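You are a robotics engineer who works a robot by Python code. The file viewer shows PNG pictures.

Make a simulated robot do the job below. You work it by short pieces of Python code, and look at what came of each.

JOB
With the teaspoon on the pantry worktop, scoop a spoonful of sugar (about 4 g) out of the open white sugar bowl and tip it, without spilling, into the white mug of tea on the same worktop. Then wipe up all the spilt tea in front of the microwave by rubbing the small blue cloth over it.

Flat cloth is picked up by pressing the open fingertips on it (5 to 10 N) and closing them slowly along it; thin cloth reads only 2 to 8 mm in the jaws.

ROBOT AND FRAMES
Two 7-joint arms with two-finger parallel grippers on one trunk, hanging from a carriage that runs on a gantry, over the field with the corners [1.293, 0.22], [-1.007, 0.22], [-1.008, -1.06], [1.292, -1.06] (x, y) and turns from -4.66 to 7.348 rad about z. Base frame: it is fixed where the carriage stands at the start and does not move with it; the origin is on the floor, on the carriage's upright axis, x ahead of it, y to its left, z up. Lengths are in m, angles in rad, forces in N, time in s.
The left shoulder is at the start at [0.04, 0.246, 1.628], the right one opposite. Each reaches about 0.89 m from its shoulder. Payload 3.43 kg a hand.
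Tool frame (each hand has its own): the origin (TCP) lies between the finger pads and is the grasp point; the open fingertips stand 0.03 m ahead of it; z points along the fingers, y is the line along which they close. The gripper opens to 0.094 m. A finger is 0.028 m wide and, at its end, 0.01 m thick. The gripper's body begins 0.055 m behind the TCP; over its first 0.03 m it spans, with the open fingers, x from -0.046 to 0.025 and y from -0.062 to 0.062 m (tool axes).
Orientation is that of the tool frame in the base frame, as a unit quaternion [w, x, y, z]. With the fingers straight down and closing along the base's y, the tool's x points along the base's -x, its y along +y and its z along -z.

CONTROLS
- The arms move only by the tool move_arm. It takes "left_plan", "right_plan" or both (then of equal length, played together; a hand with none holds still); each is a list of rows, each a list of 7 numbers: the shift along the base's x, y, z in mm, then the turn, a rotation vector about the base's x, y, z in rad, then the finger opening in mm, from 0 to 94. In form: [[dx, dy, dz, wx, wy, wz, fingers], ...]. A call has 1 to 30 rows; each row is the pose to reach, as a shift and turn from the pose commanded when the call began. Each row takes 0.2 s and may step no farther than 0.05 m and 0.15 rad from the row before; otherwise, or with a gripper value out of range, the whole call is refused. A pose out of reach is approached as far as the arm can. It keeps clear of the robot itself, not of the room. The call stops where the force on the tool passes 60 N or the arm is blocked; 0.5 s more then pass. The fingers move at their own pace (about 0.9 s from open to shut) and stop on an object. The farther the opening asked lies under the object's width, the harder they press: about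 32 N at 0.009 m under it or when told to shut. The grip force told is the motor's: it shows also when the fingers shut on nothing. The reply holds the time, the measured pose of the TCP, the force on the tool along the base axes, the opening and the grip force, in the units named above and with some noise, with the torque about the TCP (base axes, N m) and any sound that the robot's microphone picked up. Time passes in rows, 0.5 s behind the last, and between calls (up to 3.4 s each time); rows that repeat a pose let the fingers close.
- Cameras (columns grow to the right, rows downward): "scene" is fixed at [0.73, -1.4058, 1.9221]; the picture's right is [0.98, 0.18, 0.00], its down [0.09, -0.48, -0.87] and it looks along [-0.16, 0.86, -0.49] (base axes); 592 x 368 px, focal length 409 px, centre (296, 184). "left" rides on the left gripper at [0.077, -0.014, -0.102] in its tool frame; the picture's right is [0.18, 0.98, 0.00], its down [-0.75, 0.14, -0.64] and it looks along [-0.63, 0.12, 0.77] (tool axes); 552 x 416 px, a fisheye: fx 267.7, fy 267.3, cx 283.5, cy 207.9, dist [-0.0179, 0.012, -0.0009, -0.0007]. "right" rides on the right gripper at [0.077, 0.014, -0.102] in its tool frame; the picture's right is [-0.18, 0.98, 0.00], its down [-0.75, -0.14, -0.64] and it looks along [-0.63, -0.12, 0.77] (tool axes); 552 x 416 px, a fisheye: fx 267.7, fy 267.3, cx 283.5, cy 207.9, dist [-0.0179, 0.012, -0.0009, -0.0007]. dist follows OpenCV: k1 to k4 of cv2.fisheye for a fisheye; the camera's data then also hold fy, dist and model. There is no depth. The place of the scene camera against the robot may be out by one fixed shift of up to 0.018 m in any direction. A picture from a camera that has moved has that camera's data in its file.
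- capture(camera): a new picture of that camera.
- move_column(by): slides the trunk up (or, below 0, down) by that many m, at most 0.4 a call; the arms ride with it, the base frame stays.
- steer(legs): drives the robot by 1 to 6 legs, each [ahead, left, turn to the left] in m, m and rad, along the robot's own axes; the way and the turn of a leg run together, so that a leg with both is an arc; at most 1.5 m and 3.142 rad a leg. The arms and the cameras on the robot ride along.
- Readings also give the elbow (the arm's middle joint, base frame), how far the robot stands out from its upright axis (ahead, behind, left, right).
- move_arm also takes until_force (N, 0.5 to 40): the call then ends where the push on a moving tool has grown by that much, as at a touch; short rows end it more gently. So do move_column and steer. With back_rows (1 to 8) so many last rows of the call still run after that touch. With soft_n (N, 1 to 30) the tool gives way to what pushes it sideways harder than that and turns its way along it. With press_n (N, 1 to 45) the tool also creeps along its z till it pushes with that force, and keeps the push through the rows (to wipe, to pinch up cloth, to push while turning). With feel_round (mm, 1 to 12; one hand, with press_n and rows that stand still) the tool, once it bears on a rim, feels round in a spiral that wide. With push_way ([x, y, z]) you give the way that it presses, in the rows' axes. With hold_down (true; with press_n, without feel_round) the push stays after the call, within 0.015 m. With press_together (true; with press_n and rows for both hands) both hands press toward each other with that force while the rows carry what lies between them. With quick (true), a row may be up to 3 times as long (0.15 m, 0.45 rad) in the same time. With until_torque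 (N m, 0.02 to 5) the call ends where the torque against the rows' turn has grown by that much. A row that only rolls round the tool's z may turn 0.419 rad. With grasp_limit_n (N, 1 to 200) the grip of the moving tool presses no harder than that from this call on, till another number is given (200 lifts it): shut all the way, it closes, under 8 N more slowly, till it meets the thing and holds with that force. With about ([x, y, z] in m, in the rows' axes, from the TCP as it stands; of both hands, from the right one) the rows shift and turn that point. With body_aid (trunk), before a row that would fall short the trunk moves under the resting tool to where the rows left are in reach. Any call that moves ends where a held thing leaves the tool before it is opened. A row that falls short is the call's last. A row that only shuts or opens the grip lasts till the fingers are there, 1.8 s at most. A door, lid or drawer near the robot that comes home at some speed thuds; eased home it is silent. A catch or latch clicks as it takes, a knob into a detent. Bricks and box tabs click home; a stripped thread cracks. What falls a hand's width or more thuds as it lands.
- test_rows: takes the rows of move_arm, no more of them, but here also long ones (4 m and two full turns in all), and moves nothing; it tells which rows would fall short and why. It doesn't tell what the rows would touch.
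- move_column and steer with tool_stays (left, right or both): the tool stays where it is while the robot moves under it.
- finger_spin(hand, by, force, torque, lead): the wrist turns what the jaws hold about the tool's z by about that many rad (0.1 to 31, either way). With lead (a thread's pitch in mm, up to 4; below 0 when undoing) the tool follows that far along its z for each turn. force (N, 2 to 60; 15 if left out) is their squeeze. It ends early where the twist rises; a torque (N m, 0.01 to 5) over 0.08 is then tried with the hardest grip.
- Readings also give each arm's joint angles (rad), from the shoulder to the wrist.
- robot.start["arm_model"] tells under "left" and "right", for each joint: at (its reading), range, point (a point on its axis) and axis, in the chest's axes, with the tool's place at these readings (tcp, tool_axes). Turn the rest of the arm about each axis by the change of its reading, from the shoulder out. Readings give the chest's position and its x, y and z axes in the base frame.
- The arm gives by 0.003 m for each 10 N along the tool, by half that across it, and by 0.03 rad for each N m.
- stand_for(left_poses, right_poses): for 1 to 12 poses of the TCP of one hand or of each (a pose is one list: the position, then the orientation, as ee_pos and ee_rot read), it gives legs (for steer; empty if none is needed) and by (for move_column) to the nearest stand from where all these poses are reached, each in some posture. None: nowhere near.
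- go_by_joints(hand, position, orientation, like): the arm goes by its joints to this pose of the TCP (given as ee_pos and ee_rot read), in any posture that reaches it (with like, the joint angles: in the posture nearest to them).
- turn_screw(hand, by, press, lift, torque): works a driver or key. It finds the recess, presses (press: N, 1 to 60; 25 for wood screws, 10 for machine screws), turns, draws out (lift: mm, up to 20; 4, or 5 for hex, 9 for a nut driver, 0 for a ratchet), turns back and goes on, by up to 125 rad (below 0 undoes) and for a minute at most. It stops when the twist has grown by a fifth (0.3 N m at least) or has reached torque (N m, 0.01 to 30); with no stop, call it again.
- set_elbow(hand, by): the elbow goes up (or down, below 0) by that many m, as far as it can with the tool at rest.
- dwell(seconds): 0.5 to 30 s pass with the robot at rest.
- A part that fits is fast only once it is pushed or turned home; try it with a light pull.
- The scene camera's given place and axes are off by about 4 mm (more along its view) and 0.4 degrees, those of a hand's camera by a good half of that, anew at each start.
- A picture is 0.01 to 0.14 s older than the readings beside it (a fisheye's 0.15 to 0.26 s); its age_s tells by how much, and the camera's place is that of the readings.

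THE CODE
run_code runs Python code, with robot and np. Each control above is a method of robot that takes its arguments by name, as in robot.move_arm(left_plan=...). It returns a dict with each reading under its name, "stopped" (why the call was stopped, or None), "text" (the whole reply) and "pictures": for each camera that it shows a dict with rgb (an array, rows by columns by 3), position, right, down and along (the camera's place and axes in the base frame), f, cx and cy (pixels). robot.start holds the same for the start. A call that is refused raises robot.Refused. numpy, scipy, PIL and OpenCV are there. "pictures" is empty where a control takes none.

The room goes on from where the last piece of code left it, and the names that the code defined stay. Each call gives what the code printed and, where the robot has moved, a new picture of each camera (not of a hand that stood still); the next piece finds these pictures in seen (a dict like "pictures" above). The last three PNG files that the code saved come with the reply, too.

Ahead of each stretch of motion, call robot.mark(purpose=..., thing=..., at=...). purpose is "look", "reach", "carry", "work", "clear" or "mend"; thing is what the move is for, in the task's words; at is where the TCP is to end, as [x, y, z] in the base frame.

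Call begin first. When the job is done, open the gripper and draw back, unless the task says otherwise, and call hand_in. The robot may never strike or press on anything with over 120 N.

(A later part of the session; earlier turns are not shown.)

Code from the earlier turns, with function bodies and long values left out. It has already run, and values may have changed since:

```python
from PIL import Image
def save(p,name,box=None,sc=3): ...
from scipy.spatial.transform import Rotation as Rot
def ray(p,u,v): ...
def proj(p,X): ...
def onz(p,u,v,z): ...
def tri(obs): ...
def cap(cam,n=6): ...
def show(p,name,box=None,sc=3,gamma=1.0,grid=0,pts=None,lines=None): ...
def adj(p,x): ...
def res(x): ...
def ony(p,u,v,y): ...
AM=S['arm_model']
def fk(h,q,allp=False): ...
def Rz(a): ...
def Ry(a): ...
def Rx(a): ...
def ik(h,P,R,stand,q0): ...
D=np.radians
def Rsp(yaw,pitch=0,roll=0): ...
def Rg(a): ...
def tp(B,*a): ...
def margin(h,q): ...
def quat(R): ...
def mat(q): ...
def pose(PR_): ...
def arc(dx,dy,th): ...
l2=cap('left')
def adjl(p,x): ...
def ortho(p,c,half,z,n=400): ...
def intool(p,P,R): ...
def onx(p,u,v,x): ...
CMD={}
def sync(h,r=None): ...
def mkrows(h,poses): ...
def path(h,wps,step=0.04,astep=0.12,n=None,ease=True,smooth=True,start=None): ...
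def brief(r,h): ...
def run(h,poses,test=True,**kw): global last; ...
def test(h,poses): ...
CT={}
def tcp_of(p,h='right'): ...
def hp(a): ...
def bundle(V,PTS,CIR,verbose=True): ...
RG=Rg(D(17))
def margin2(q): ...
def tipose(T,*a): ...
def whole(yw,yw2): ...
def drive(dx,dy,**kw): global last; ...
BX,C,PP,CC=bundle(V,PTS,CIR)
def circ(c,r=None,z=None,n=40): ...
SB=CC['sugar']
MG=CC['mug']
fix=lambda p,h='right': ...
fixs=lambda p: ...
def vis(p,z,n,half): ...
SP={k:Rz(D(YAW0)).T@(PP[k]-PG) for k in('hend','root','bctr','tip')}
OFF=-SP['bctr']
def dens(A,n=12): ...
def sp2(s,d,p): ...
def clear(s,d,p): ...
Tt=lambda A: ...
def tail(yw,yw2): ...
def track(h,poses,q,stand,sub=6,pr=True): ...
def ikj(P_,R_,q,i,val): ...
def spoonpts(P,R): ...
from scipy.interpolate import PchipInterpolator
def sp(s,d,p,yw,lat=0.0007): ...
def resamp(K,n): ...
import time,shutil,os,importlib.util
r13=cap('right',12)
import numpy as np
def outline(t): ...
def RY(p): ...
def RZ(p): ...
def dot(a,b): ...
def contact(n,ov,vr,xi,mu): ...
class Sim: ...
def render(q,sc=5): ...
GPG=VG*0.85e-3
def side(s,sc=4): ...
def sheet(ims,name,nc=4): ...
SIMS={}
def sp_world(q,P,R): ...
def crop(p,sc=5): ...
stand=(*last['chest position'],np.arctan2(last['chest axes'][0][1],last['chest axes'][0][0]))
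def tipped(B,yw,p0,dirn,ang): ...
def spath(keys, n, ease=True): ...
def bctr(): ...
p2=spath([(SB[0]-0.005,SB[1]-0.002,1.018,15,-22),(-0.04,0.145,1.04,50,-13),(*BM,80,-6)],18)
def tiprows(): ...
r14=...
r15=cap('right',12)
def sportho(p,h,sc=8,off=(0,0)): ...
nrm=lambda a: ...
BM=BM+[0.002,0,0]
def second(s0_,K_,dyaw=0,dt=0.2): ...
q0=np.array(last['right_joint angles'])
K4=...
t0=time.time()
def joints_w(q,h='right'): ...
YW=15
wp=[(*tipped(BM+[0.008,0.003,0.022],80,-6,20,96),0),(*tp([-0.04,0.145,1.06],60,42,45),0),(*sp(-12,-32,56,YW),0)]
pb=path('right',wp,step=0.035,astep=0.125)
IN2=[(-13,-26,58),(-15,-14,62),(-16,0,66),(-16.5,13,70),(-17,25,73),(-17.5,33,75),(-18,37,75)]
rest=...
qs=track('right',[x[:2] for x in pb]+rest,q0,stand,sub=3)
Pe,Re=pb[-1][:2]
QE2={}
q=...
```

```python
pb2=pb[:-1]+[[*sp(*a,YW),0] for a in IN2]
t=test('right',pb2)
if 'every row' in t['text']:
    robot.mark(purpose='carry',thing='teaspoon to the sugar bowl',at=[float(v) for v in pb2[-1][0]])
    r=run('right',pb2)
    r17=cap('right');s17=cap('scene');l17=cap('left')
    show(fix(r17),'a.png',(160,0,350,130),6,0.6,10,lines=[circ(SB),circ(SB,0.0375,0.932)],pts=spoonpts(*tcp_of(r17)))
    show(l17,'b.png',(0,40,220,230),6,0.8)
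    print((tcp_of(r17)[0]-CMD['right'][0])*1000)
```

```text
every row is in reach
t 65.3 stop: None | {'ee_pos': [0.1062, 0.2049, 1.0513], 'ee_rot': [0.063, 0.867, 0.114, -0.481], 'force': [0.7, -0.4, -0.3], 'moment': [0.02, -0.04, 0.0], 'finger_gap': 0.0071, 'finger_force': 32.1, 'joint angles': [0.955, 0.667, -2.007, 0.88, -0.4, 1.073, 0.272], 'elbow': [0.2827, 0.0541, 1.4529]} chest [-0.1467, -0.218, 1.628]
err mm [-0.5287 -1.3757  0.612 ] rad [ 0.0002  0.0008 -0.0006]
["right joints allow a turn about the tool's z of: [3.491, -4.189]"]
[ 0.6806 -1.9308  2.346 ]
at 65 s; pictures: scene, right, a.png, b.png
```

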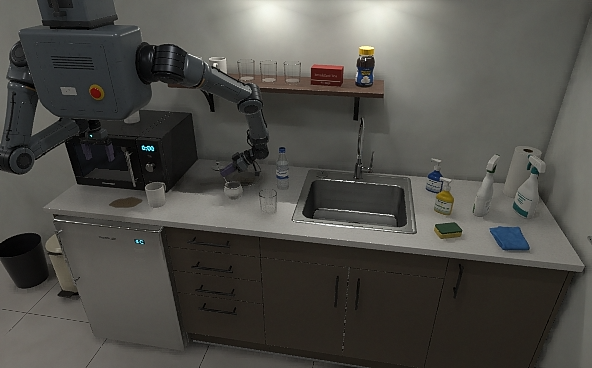

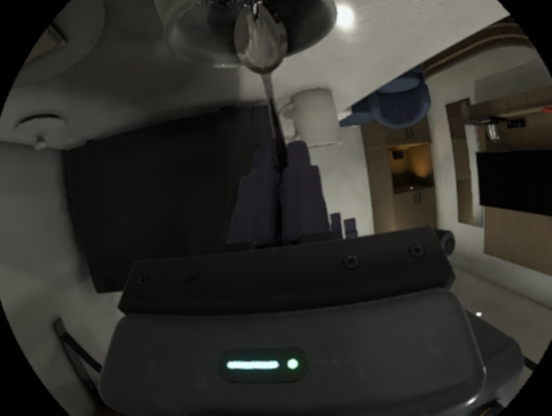

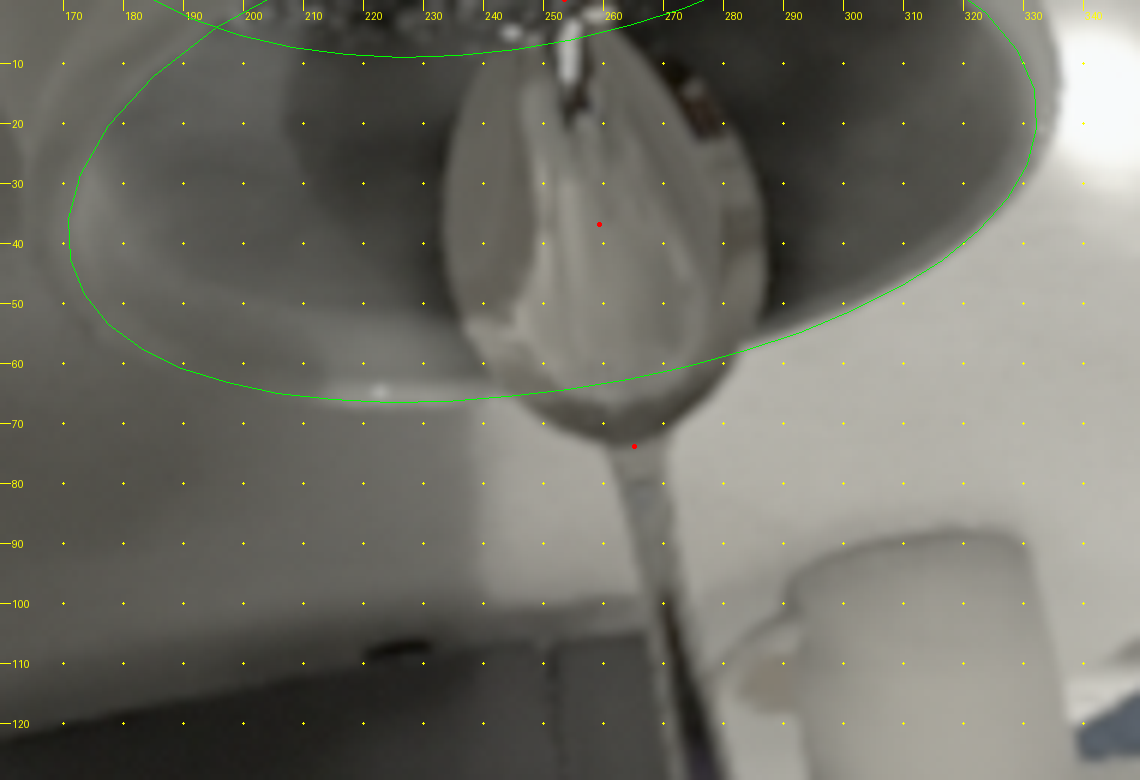

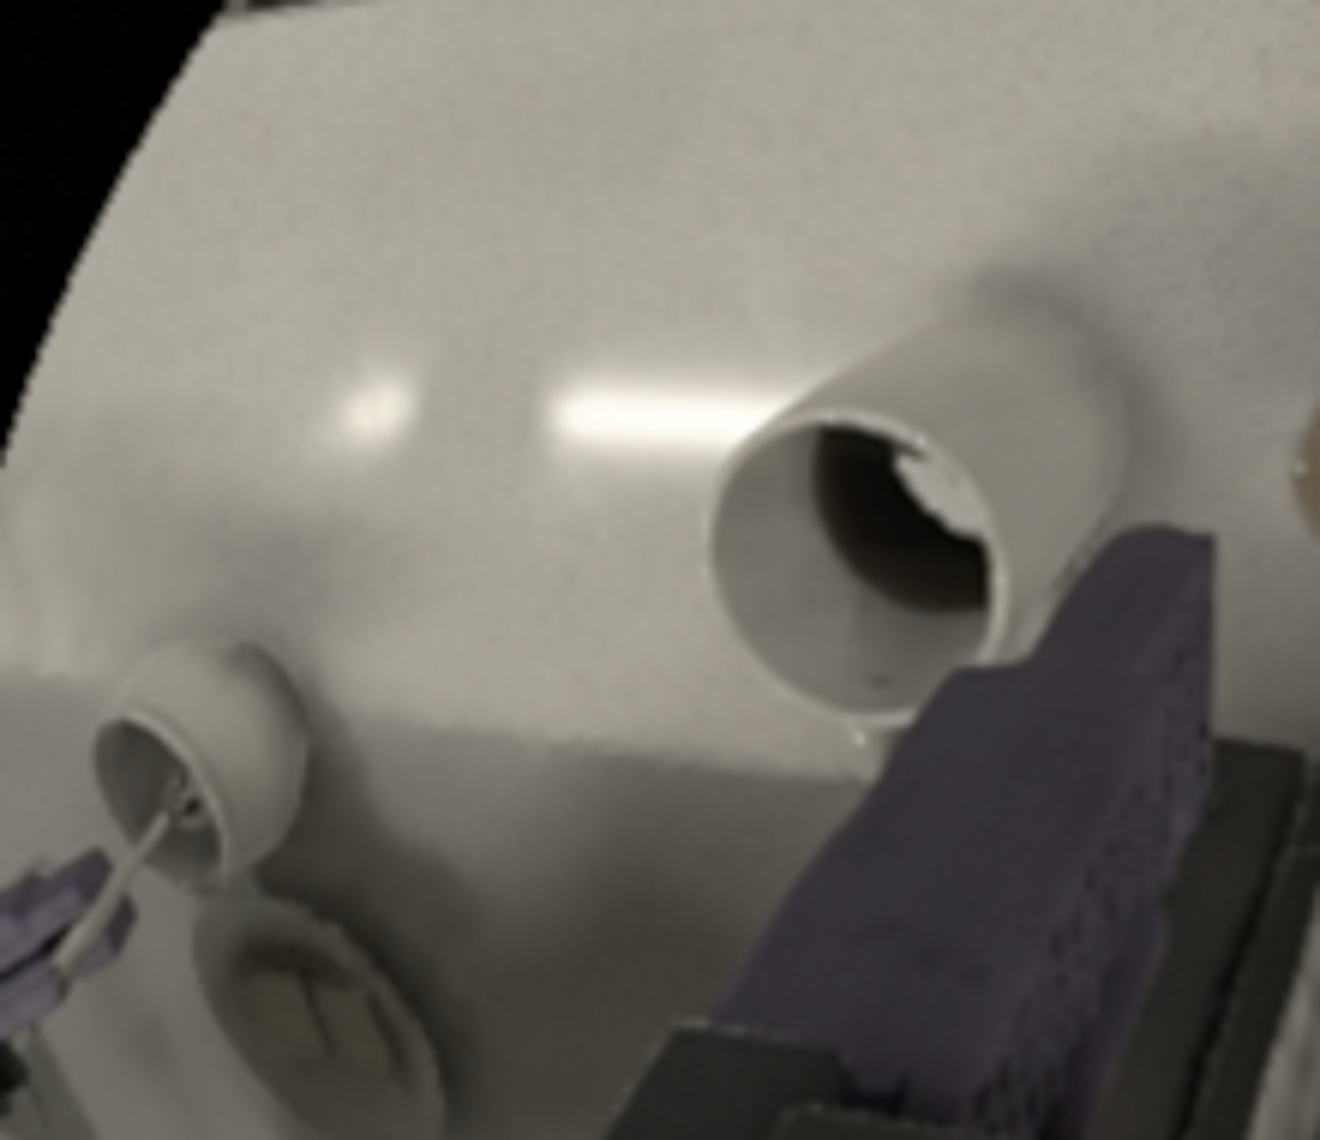

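```python
ps=[[*sp(s_,d_+1.0,p_,YW,lat=0.003),0] for s_,d_,p_ in K4[1:]]
t=test('right',ps)
if 'every row' in t['text']:
    robot.mark(purpose='work',thing='scoop sugar out of the sugar bowl',at=[float(v) for v in ps[-1][0]])
    r=run('right',ps)
    r18=cap('right',10);s18=cap('scene');l18=cap('left',10)
    show(fix(r18),'b.png',(180,0,340,130),7,0.7,10,lines=[circ(SB)],pts=spoonpts(*tcp_of(r18)))
    sheet([crop(r13),crop(r18)],'a.png',2);Image.open('a.png').resize((1600,840),Image.BICUBIC).save('a.png')
    print((tcp_of(r18)[0]-CMD['right'][0])*1000)
```

```text
every row is in reach
t 69.1 stop: None | {'ee_pos': [0.0425, 0.1917, 1.0054], 'ee_rot': [-0.026, 0.969, 0.128, 0.207], 'force': [1.2, -0.3, 0.3], 'moment': [0.01, 0.04, 0.04], 'finger_gap': 0.0071, 'finger_force': 31.7, 'joint angles': [1.091, 0.188, -2.178, 1.199, -1.117, -0.48, 0.949], 'elbow': [0.1298, 0.1158, 1.4566]} chest [-0.1456, -0.2178, 1.6296]
err mm [ 1.359   0.6173 -0.3272] rad [-0.0021 -0.0023  0.0003]
["right joints allow a turn about the tool's z of: [5.585, -4.189]"]
[ 1.7116 -1.9673  0.3071]
at 70 s; pictures: scene, right, b.png, a.png
```

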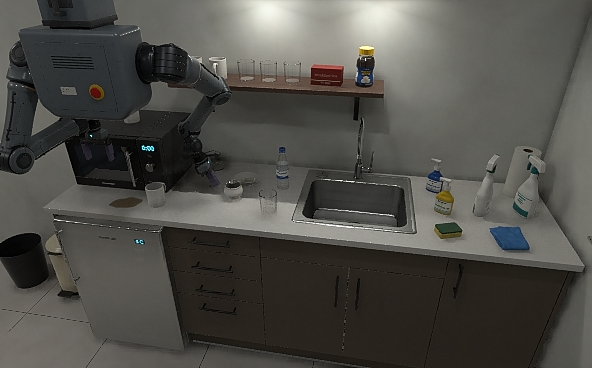

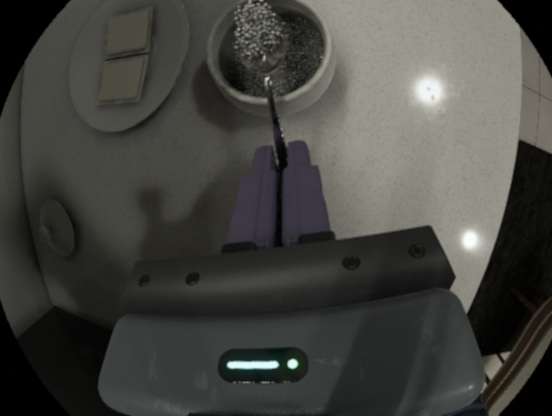

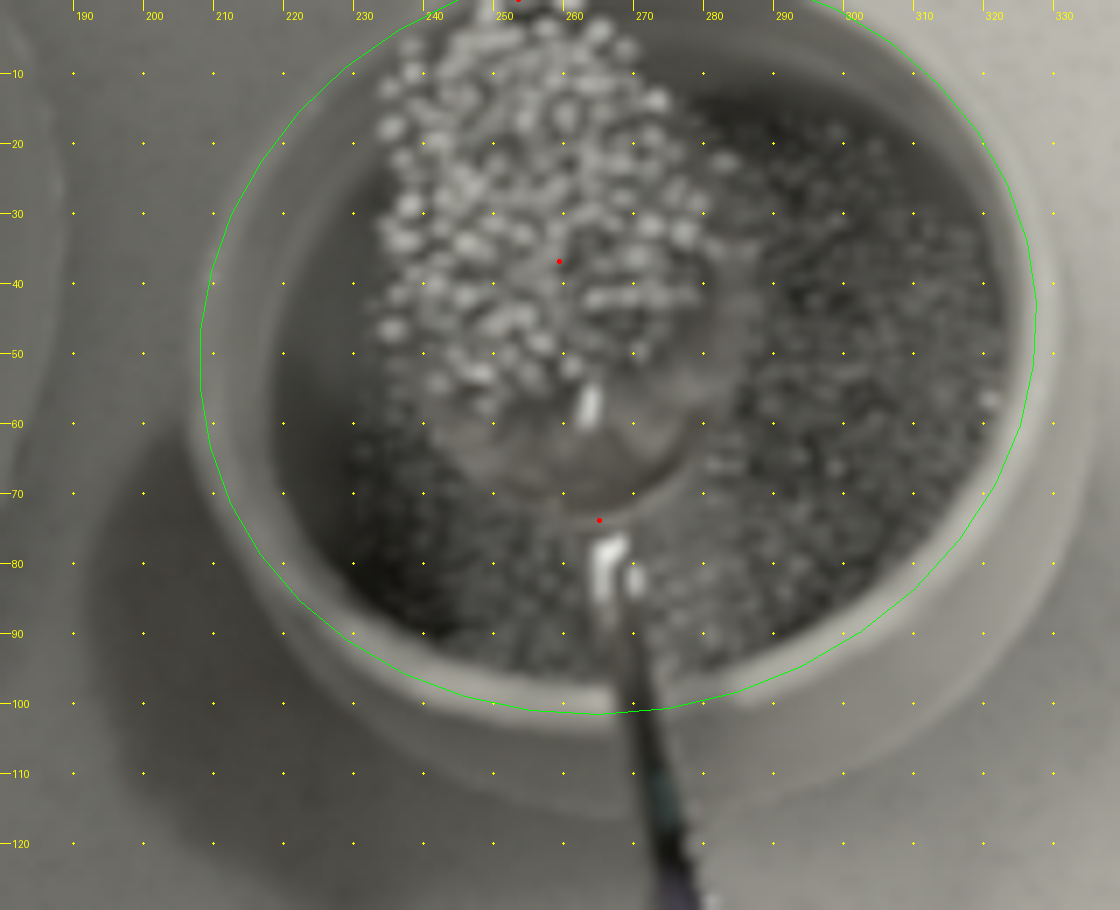

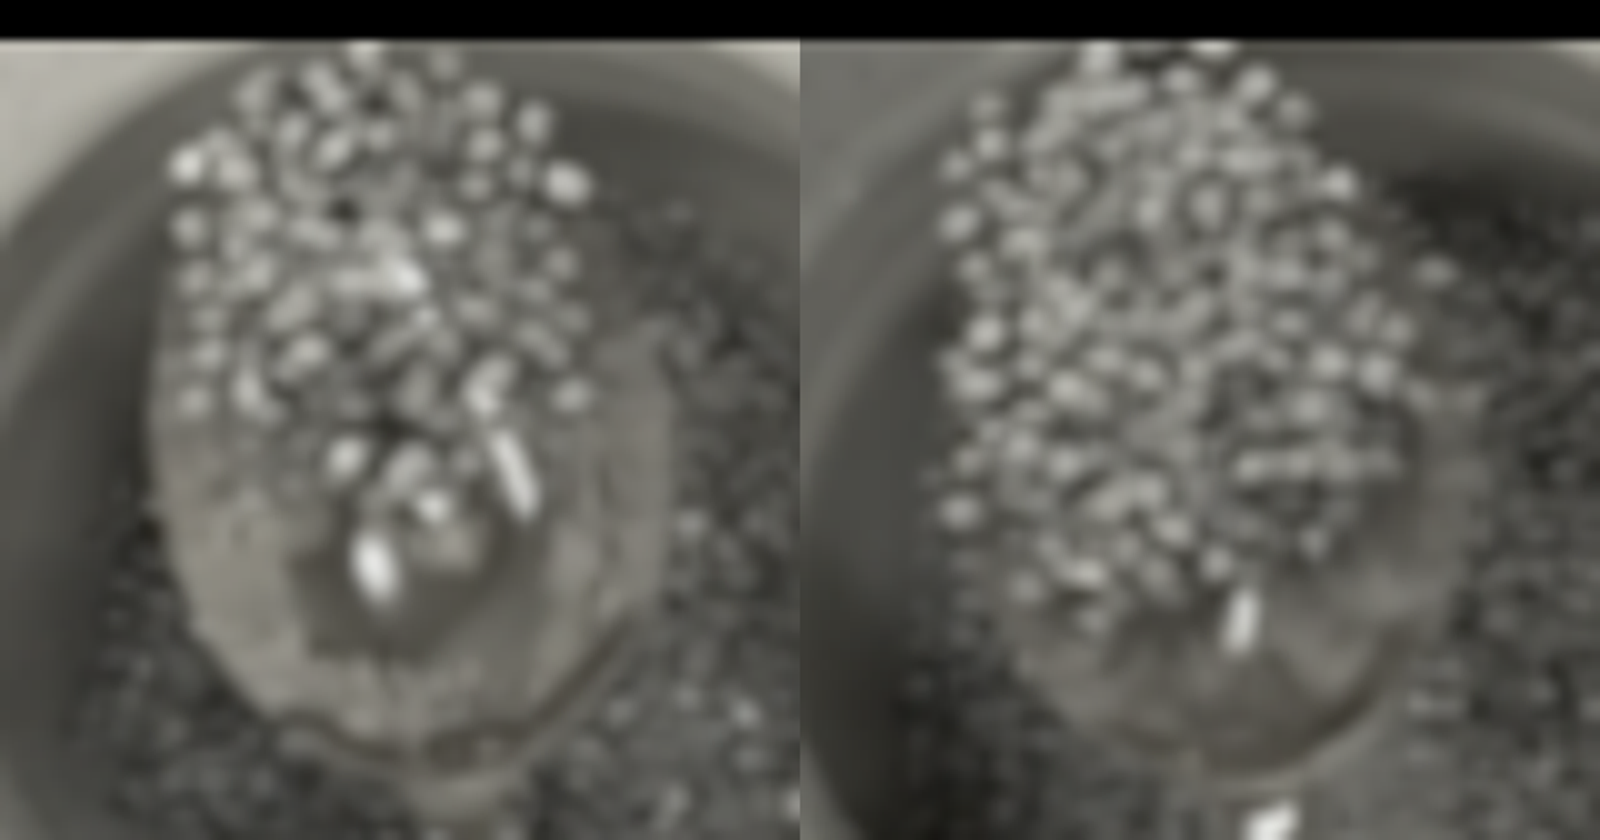

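```python
robot.mark(purpose='carry',thing='spoonful of sugar to the mug of tea',at=[float(v) for v in p2[-1][0]])
r=robot.set_elbow(hand='right',by=-0.12);last=r;brief(r,'right');print(r['text'].split('\n')[-1])
r19=cap('right',8)
show(fix(r19),'b.png',(180,0,340,130),7,0.7,10,lines=[circ(SB)],pts=spoonpts(*tcp_of(r19)))
print((tcp_of(r19)[0]-CMD['right'][0])*1000,(np.array(r['right_ee_pos'])-CMD['right'][0])*1000)
```

```text
t 71.6 stop: None | {'ee_pos': [0.0416, 0.19, 1.0075], 'ee_rot': [-0.027, 0.97, 0.129, 0.205], 'force': [0.2, 1.0, -1.1], 'moment': [-0.01, 0.01, -0.01], 'finger_gap': 0.0071, 'finger_force': 31.7, 'joint angles': [0.456, 0.346, -0.995, 1.213, -1.11, -1.321, 0.101], 'elbow': [0.1876, -0.0122, 1.3438]} chest [-0.1466, -0.2185, 1.629]
chest axes: [[-0.0204, 0.9998, -0.0003], [-0.9998, -0.0204, 0.0], [0.0, 0.0003, 1.0]]
[ 2.0067 -0.9475  1.099 ] [ 0.459  -1.0827  1.7728]
at 72 s; pictures: scene, b.png
```

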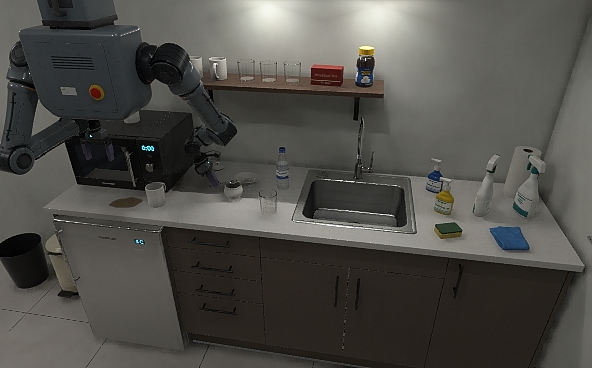

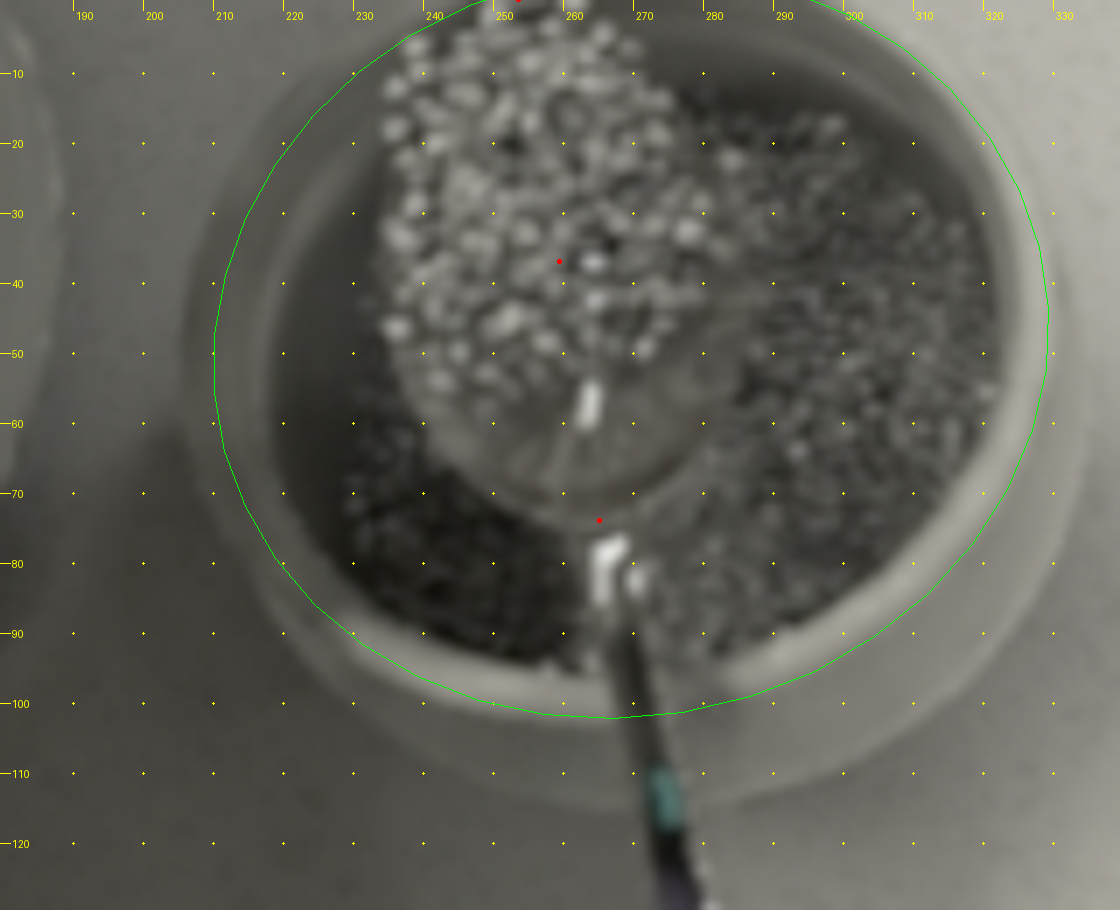

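```python
def spath(keys,n,ease=True):
    Kk=np.array(keys,float);d=np.diff(Kk,axis=0);t=np.r_[0,np.cumsum(np.sqrt((d[:,:3]**2).sum(1)+(D(d[:,3:])**2).sum(1)*0.15**2))]
    w=np.ones(n)
    if ease: w[:3]=[.2,.5,.8];w[-3:]=[.8,.5,.2]
    A=PchipInterpolator(t,Kk)(np.minimum(np.cumsum(w)/w.sum(),1)*t[-1])
    return [[*tp(a[:3],*a[3:]),0] for a in A]
B0=bctr();q0=np.array(last['right_joint angles'])
mid=(SB[0],SB[1],1.009,22,-22,4)
p1=spath([(*B0,YW,-7,0),mid],7)
p2=spath([mid,(-0.04,0.145,1.036,53,-12,1),(*BM,80,-6,0)],20)
Q=np.array(track('right',[x[:2] for x in p1+p2+tiprows()],q0,stand,sub=2,pr=False));print(Q[::3].round(2));print(Q.min(0),abs(np.diff(Q,axis=0)).max(0))
t=test('right',p1[::2]+p2[1::2]+tiprows())
if 'every row' in t['text']:
    r=run('right',p1)
    r20=cap('right',10)
    sheet([crop(r14),crop(r20)],'a.png',2);Image.open('a.png').resize((1600,840),Image.BICUBIC).save('a.png')
```

```text
[[ 0.46  0.34 -1.01  1.21 -1.1  -1.33  0.1 ]
 [ 0.49  0.35 -1.2   1.23 -0.99 -1.42  0.11]
 [ 0.52  0.35 -1.34  1.24 -0.93 -1.47  0.13]
 [ 0.49  0.36 -1.33  1.34 -0.98 -1.51  0.12]
 [ 0.44  0.34 -1.33  1.48 -1.08 -1.56  0.07]
 [ 0.42  0.29 -1.36  1.55 -1.14 -1.58  0.02]
 [ 0.42  0.22 -1.44  1.55 -1.17 -1.57 -0.03]
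 [ 0.45  0.12 -1.55  1.52 -1.18 -1.52 -0.07]
 [ 0.51  0.01 -1.68  1.45 -1.14 -1.44 -0.12]
 [ 0.57  0.01 -1.76  1.48 -1.07 -1.35 -0.12]
 [ 0.89  0.16 -2.13  1.75 -0.45 -0.97 -0.18]
 [ 0.98  0.32 -2.37  1.78  0.2  -0.53 -0.41]
 [ 0.87  0.43 -2.4   1.59  0.5   0.03 -0.41]
 [ 0.61  0.42 -2.25  1.2   0.75  0.61 -0.18]]
[ 0.4151 -0.0196 -2.4033  0.9142 -1.1788 -1.5822 -0.4405] [0.1179 0.0551 0.1395 0.1717 0.2704 0.2005 0.1048]
every row is in reach
t 73.2 stop: None | {'ee_pos': [0.0473, 0.1762, 1.0002], 'ee_rot': [-0.096, 0.926, 0.18, 0.318], 'force': [-0.9, 0.3, -0.2], 'moment': [-0.05, 0.04, -0.01], 'finger_gap': 0.0071, 'finger_force': 32.1, 'joint angles': [0.52, 0.354, -1.326, 1.236, -0.934, -1.471, 0.126], 'elbow': [0.1859, -0.0022, 1.3442]} chest [-0.1466, -0.2183, 1.629]
err mm [ 0.1657 -0.0095  0.3868] rad [-0.004   0.0058 -0.0035]
["right joints allow a turn about the tool's z of: [5.411, -4.189]"]
at 74 s; pictures: scene, right, a.png
```

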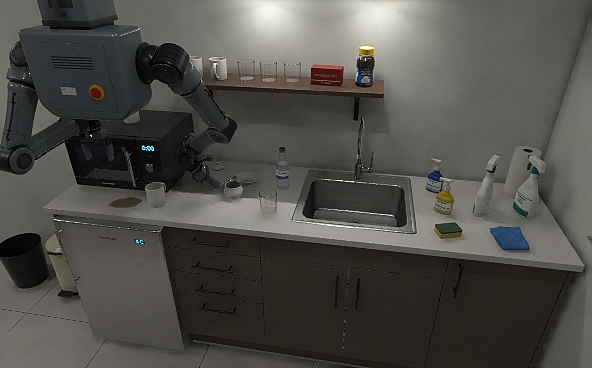

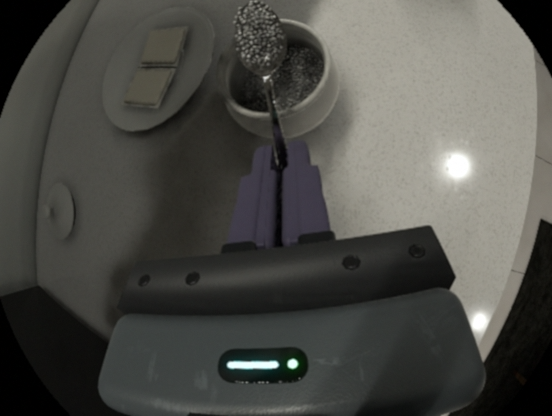

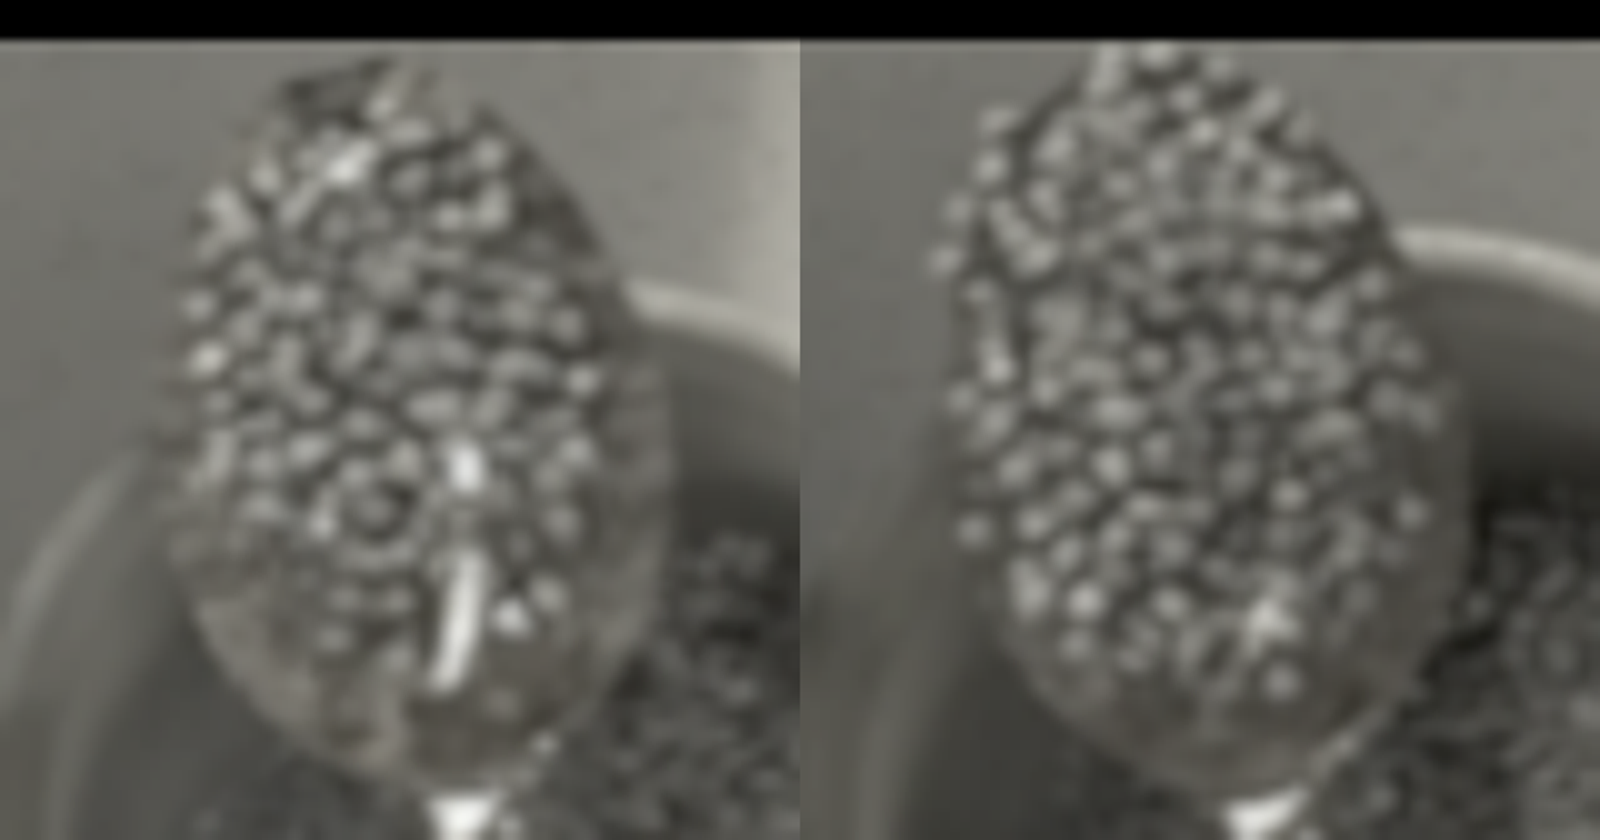

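```python
p2=spath([mid,(-0.04,0.145,1.04,53,-14,4),(*(BM+[0,0,0.001]),80,-11,4)],21)
r=run('right',p2)
r21=cap('right',10);l21=cap('left',10)
show(fix(r21),'b.png',(180,0,350,130),7,0.7,10,lines=[circ(MG)])
sheet([crop(r15),crop(r20),crop(r21)],'a.png',3);Image.open('a.png').resize((1800,630),Image.BICUBIC).save('a.png')
show(fix(l21,'left'),'c.png',(90,80,200,190),9,0.7,10)
```

```text
t 78.2 stop: None | {'ee_pos': [-0.2221, -0.0089, 1.0321], 'ee_rot': [-0.183, 0.746, 0.62, 0.163], 'force': [-0.1, -0.2, -0.2], 'moment': [-0.02, 0.01, 0.04], 'finger_gap': 0.0071, 'finger_force': 31.5, 'joint angles': [0.627, -0.042, -1.932, 1.452, -0.963, -1.391, -0.056], 'elbow': [0.049, 0.0135, 1.3478]} chest [-0.1467, -0.2183, 1.629]
err mm [ 1.4611 -0.4762 -0.474 ] rad [ 0.0015  0.0022 -0.0051]
["right joints allow a turn about the tool's z of: [5.934, -1.745]"]
at 78 s; pictures: scene, right, b.png, a.png, c.png
```

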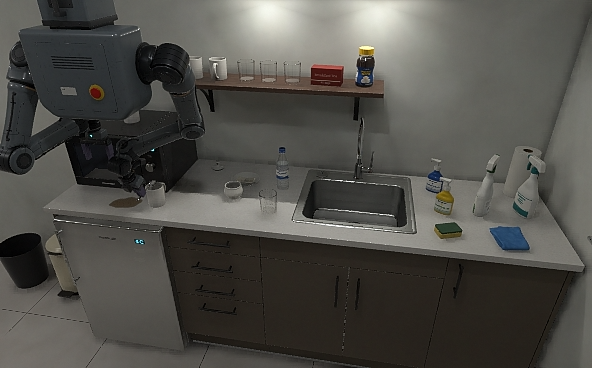

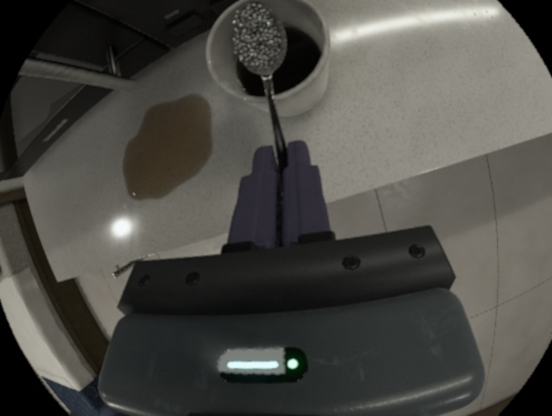

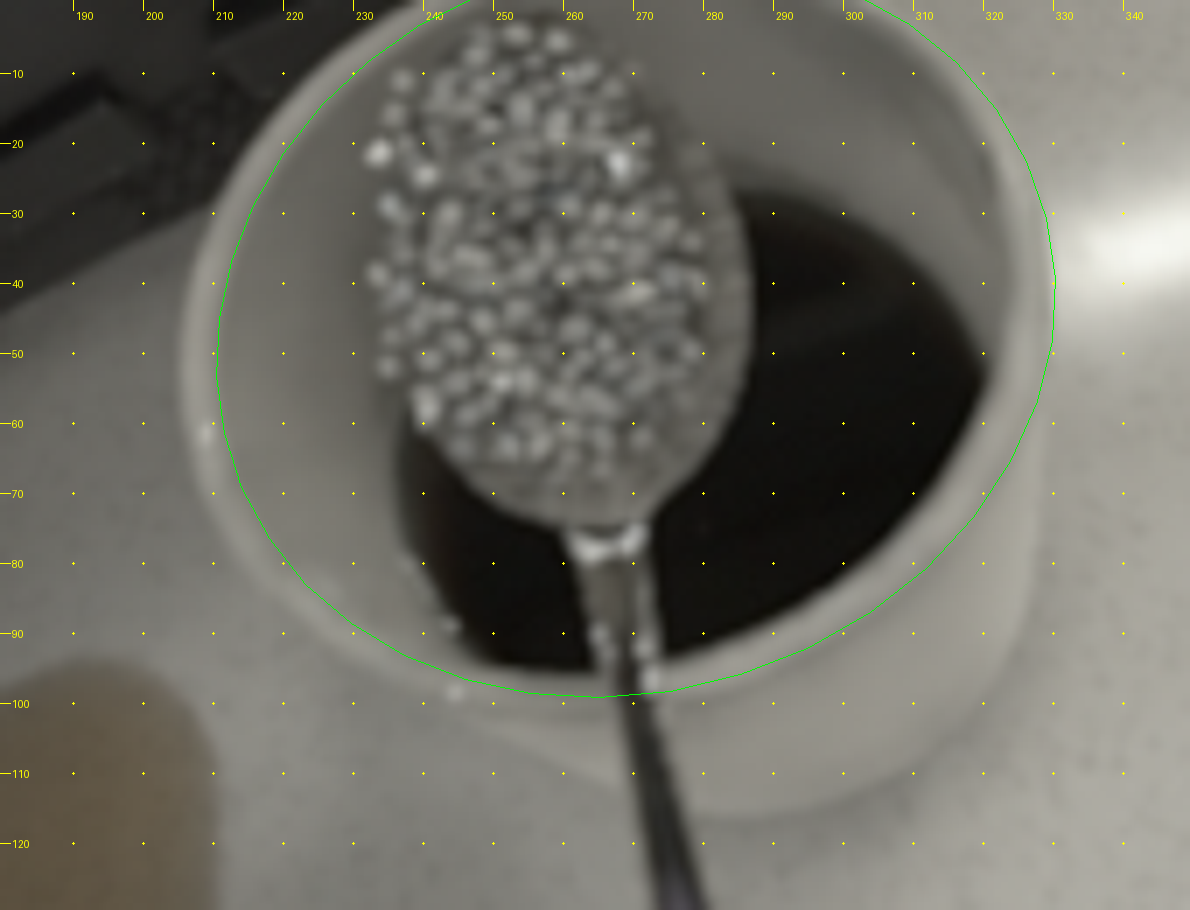

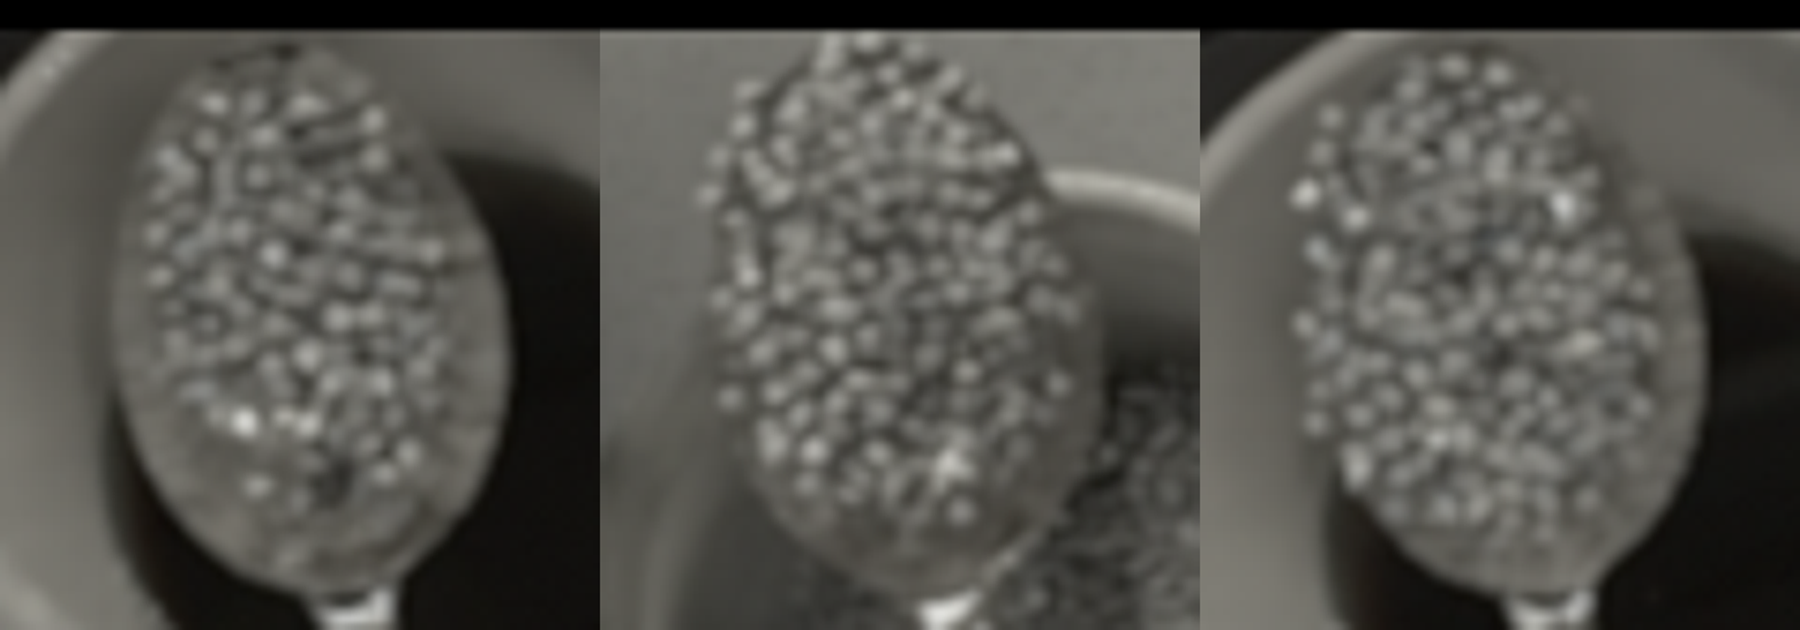

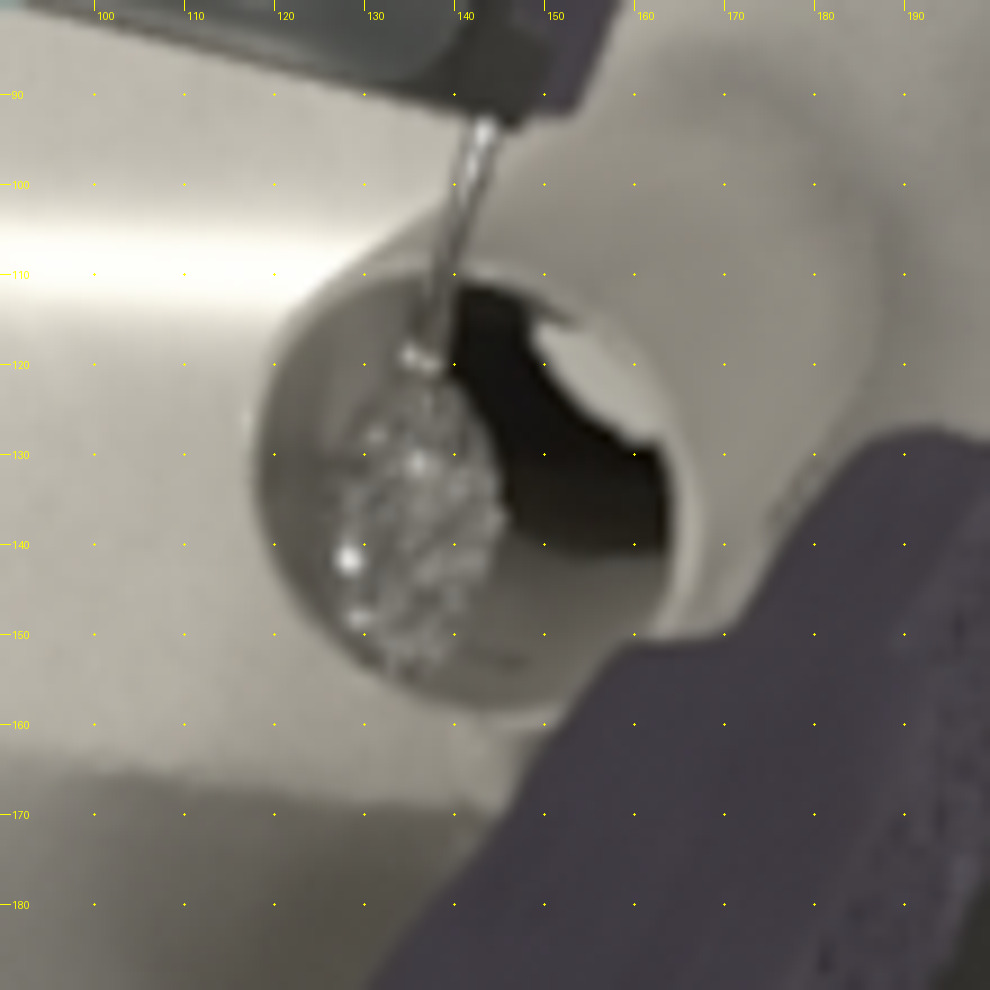

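```python
tr=[]
for a in (3,9,16,23,30,37,44,51,58,66,74,82,90,98,104,107):
    f_=min(1,a/40)
    R_=Rot.from_rotvec(np.array([-np.sin(D(23)),np.cos(D(23)),0])*D(a)).as_matrix()@Rsp(80,-11+5*f_,4-4*f_)
    B_=BM+[-0.002*f_,0,0.001-0.020*min(1,a/70)]
    tr.append([B_+R_@OFF,R_@RG,0])
Q=np.array(track('right',[x[:2] for x in tr],np.array(last['right_joint angles']),stand,sub=2,pr=False));print(Q.min(0),Q.max(0),abs(np.diff(Q,axis=0)).max(0))
t=test('right',tr)
if 'every row' in t['text'] and Q[:,2].min()>-2.5:
    robot.mark(purpose='work',thing='tip the sugar into the mug of tea',at=[float(v) for v in tr[-1][0]])
    r=run('right',tr)
    l22=cap('left',8)
    show(l22,'b.png',(0,40,220,230),6,0.8)
```

```text
[ 0.4773 -0.0203 -2.4814  0.9183 -0.9329 -1.3404 -0.3248] [ 1.0648  0.4057 -1.9559  1.7974  0.8632  0.9433  0.0716] [0.1181 0.0519 0.1176 0.1678 0.206  0.2035 0.103 ]
every row is in reach
t 81.8 stop: None | {'ee_pos': [-0.1575, 0.0226, 1.0453], 'ee_rot': [0.306, -0.6, -0.328, 0.662], 'force': [0.1, -0.8, -0.9], 'moment': [0.01, -0.01, 0.03], 'finger_gap': 0.0071, 'finger_force': 32.2, 'joint angles': [0.428, 0.419, -1.855, 1.028, 0.452, 1.011, -0.251], 'elbow': [0.2065, -0.0444, 1.3329]} chest [-0.1463, -0.2178, 1.628]
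err mm [ 0.21    0.3287 -0.2525] rad [-0.0002 -0.0013  0.0005]
["right joints allow a turn about the tool's z of: [4.712, -3.665]"]
at 82 s; pictures: scene, right, b.png
```

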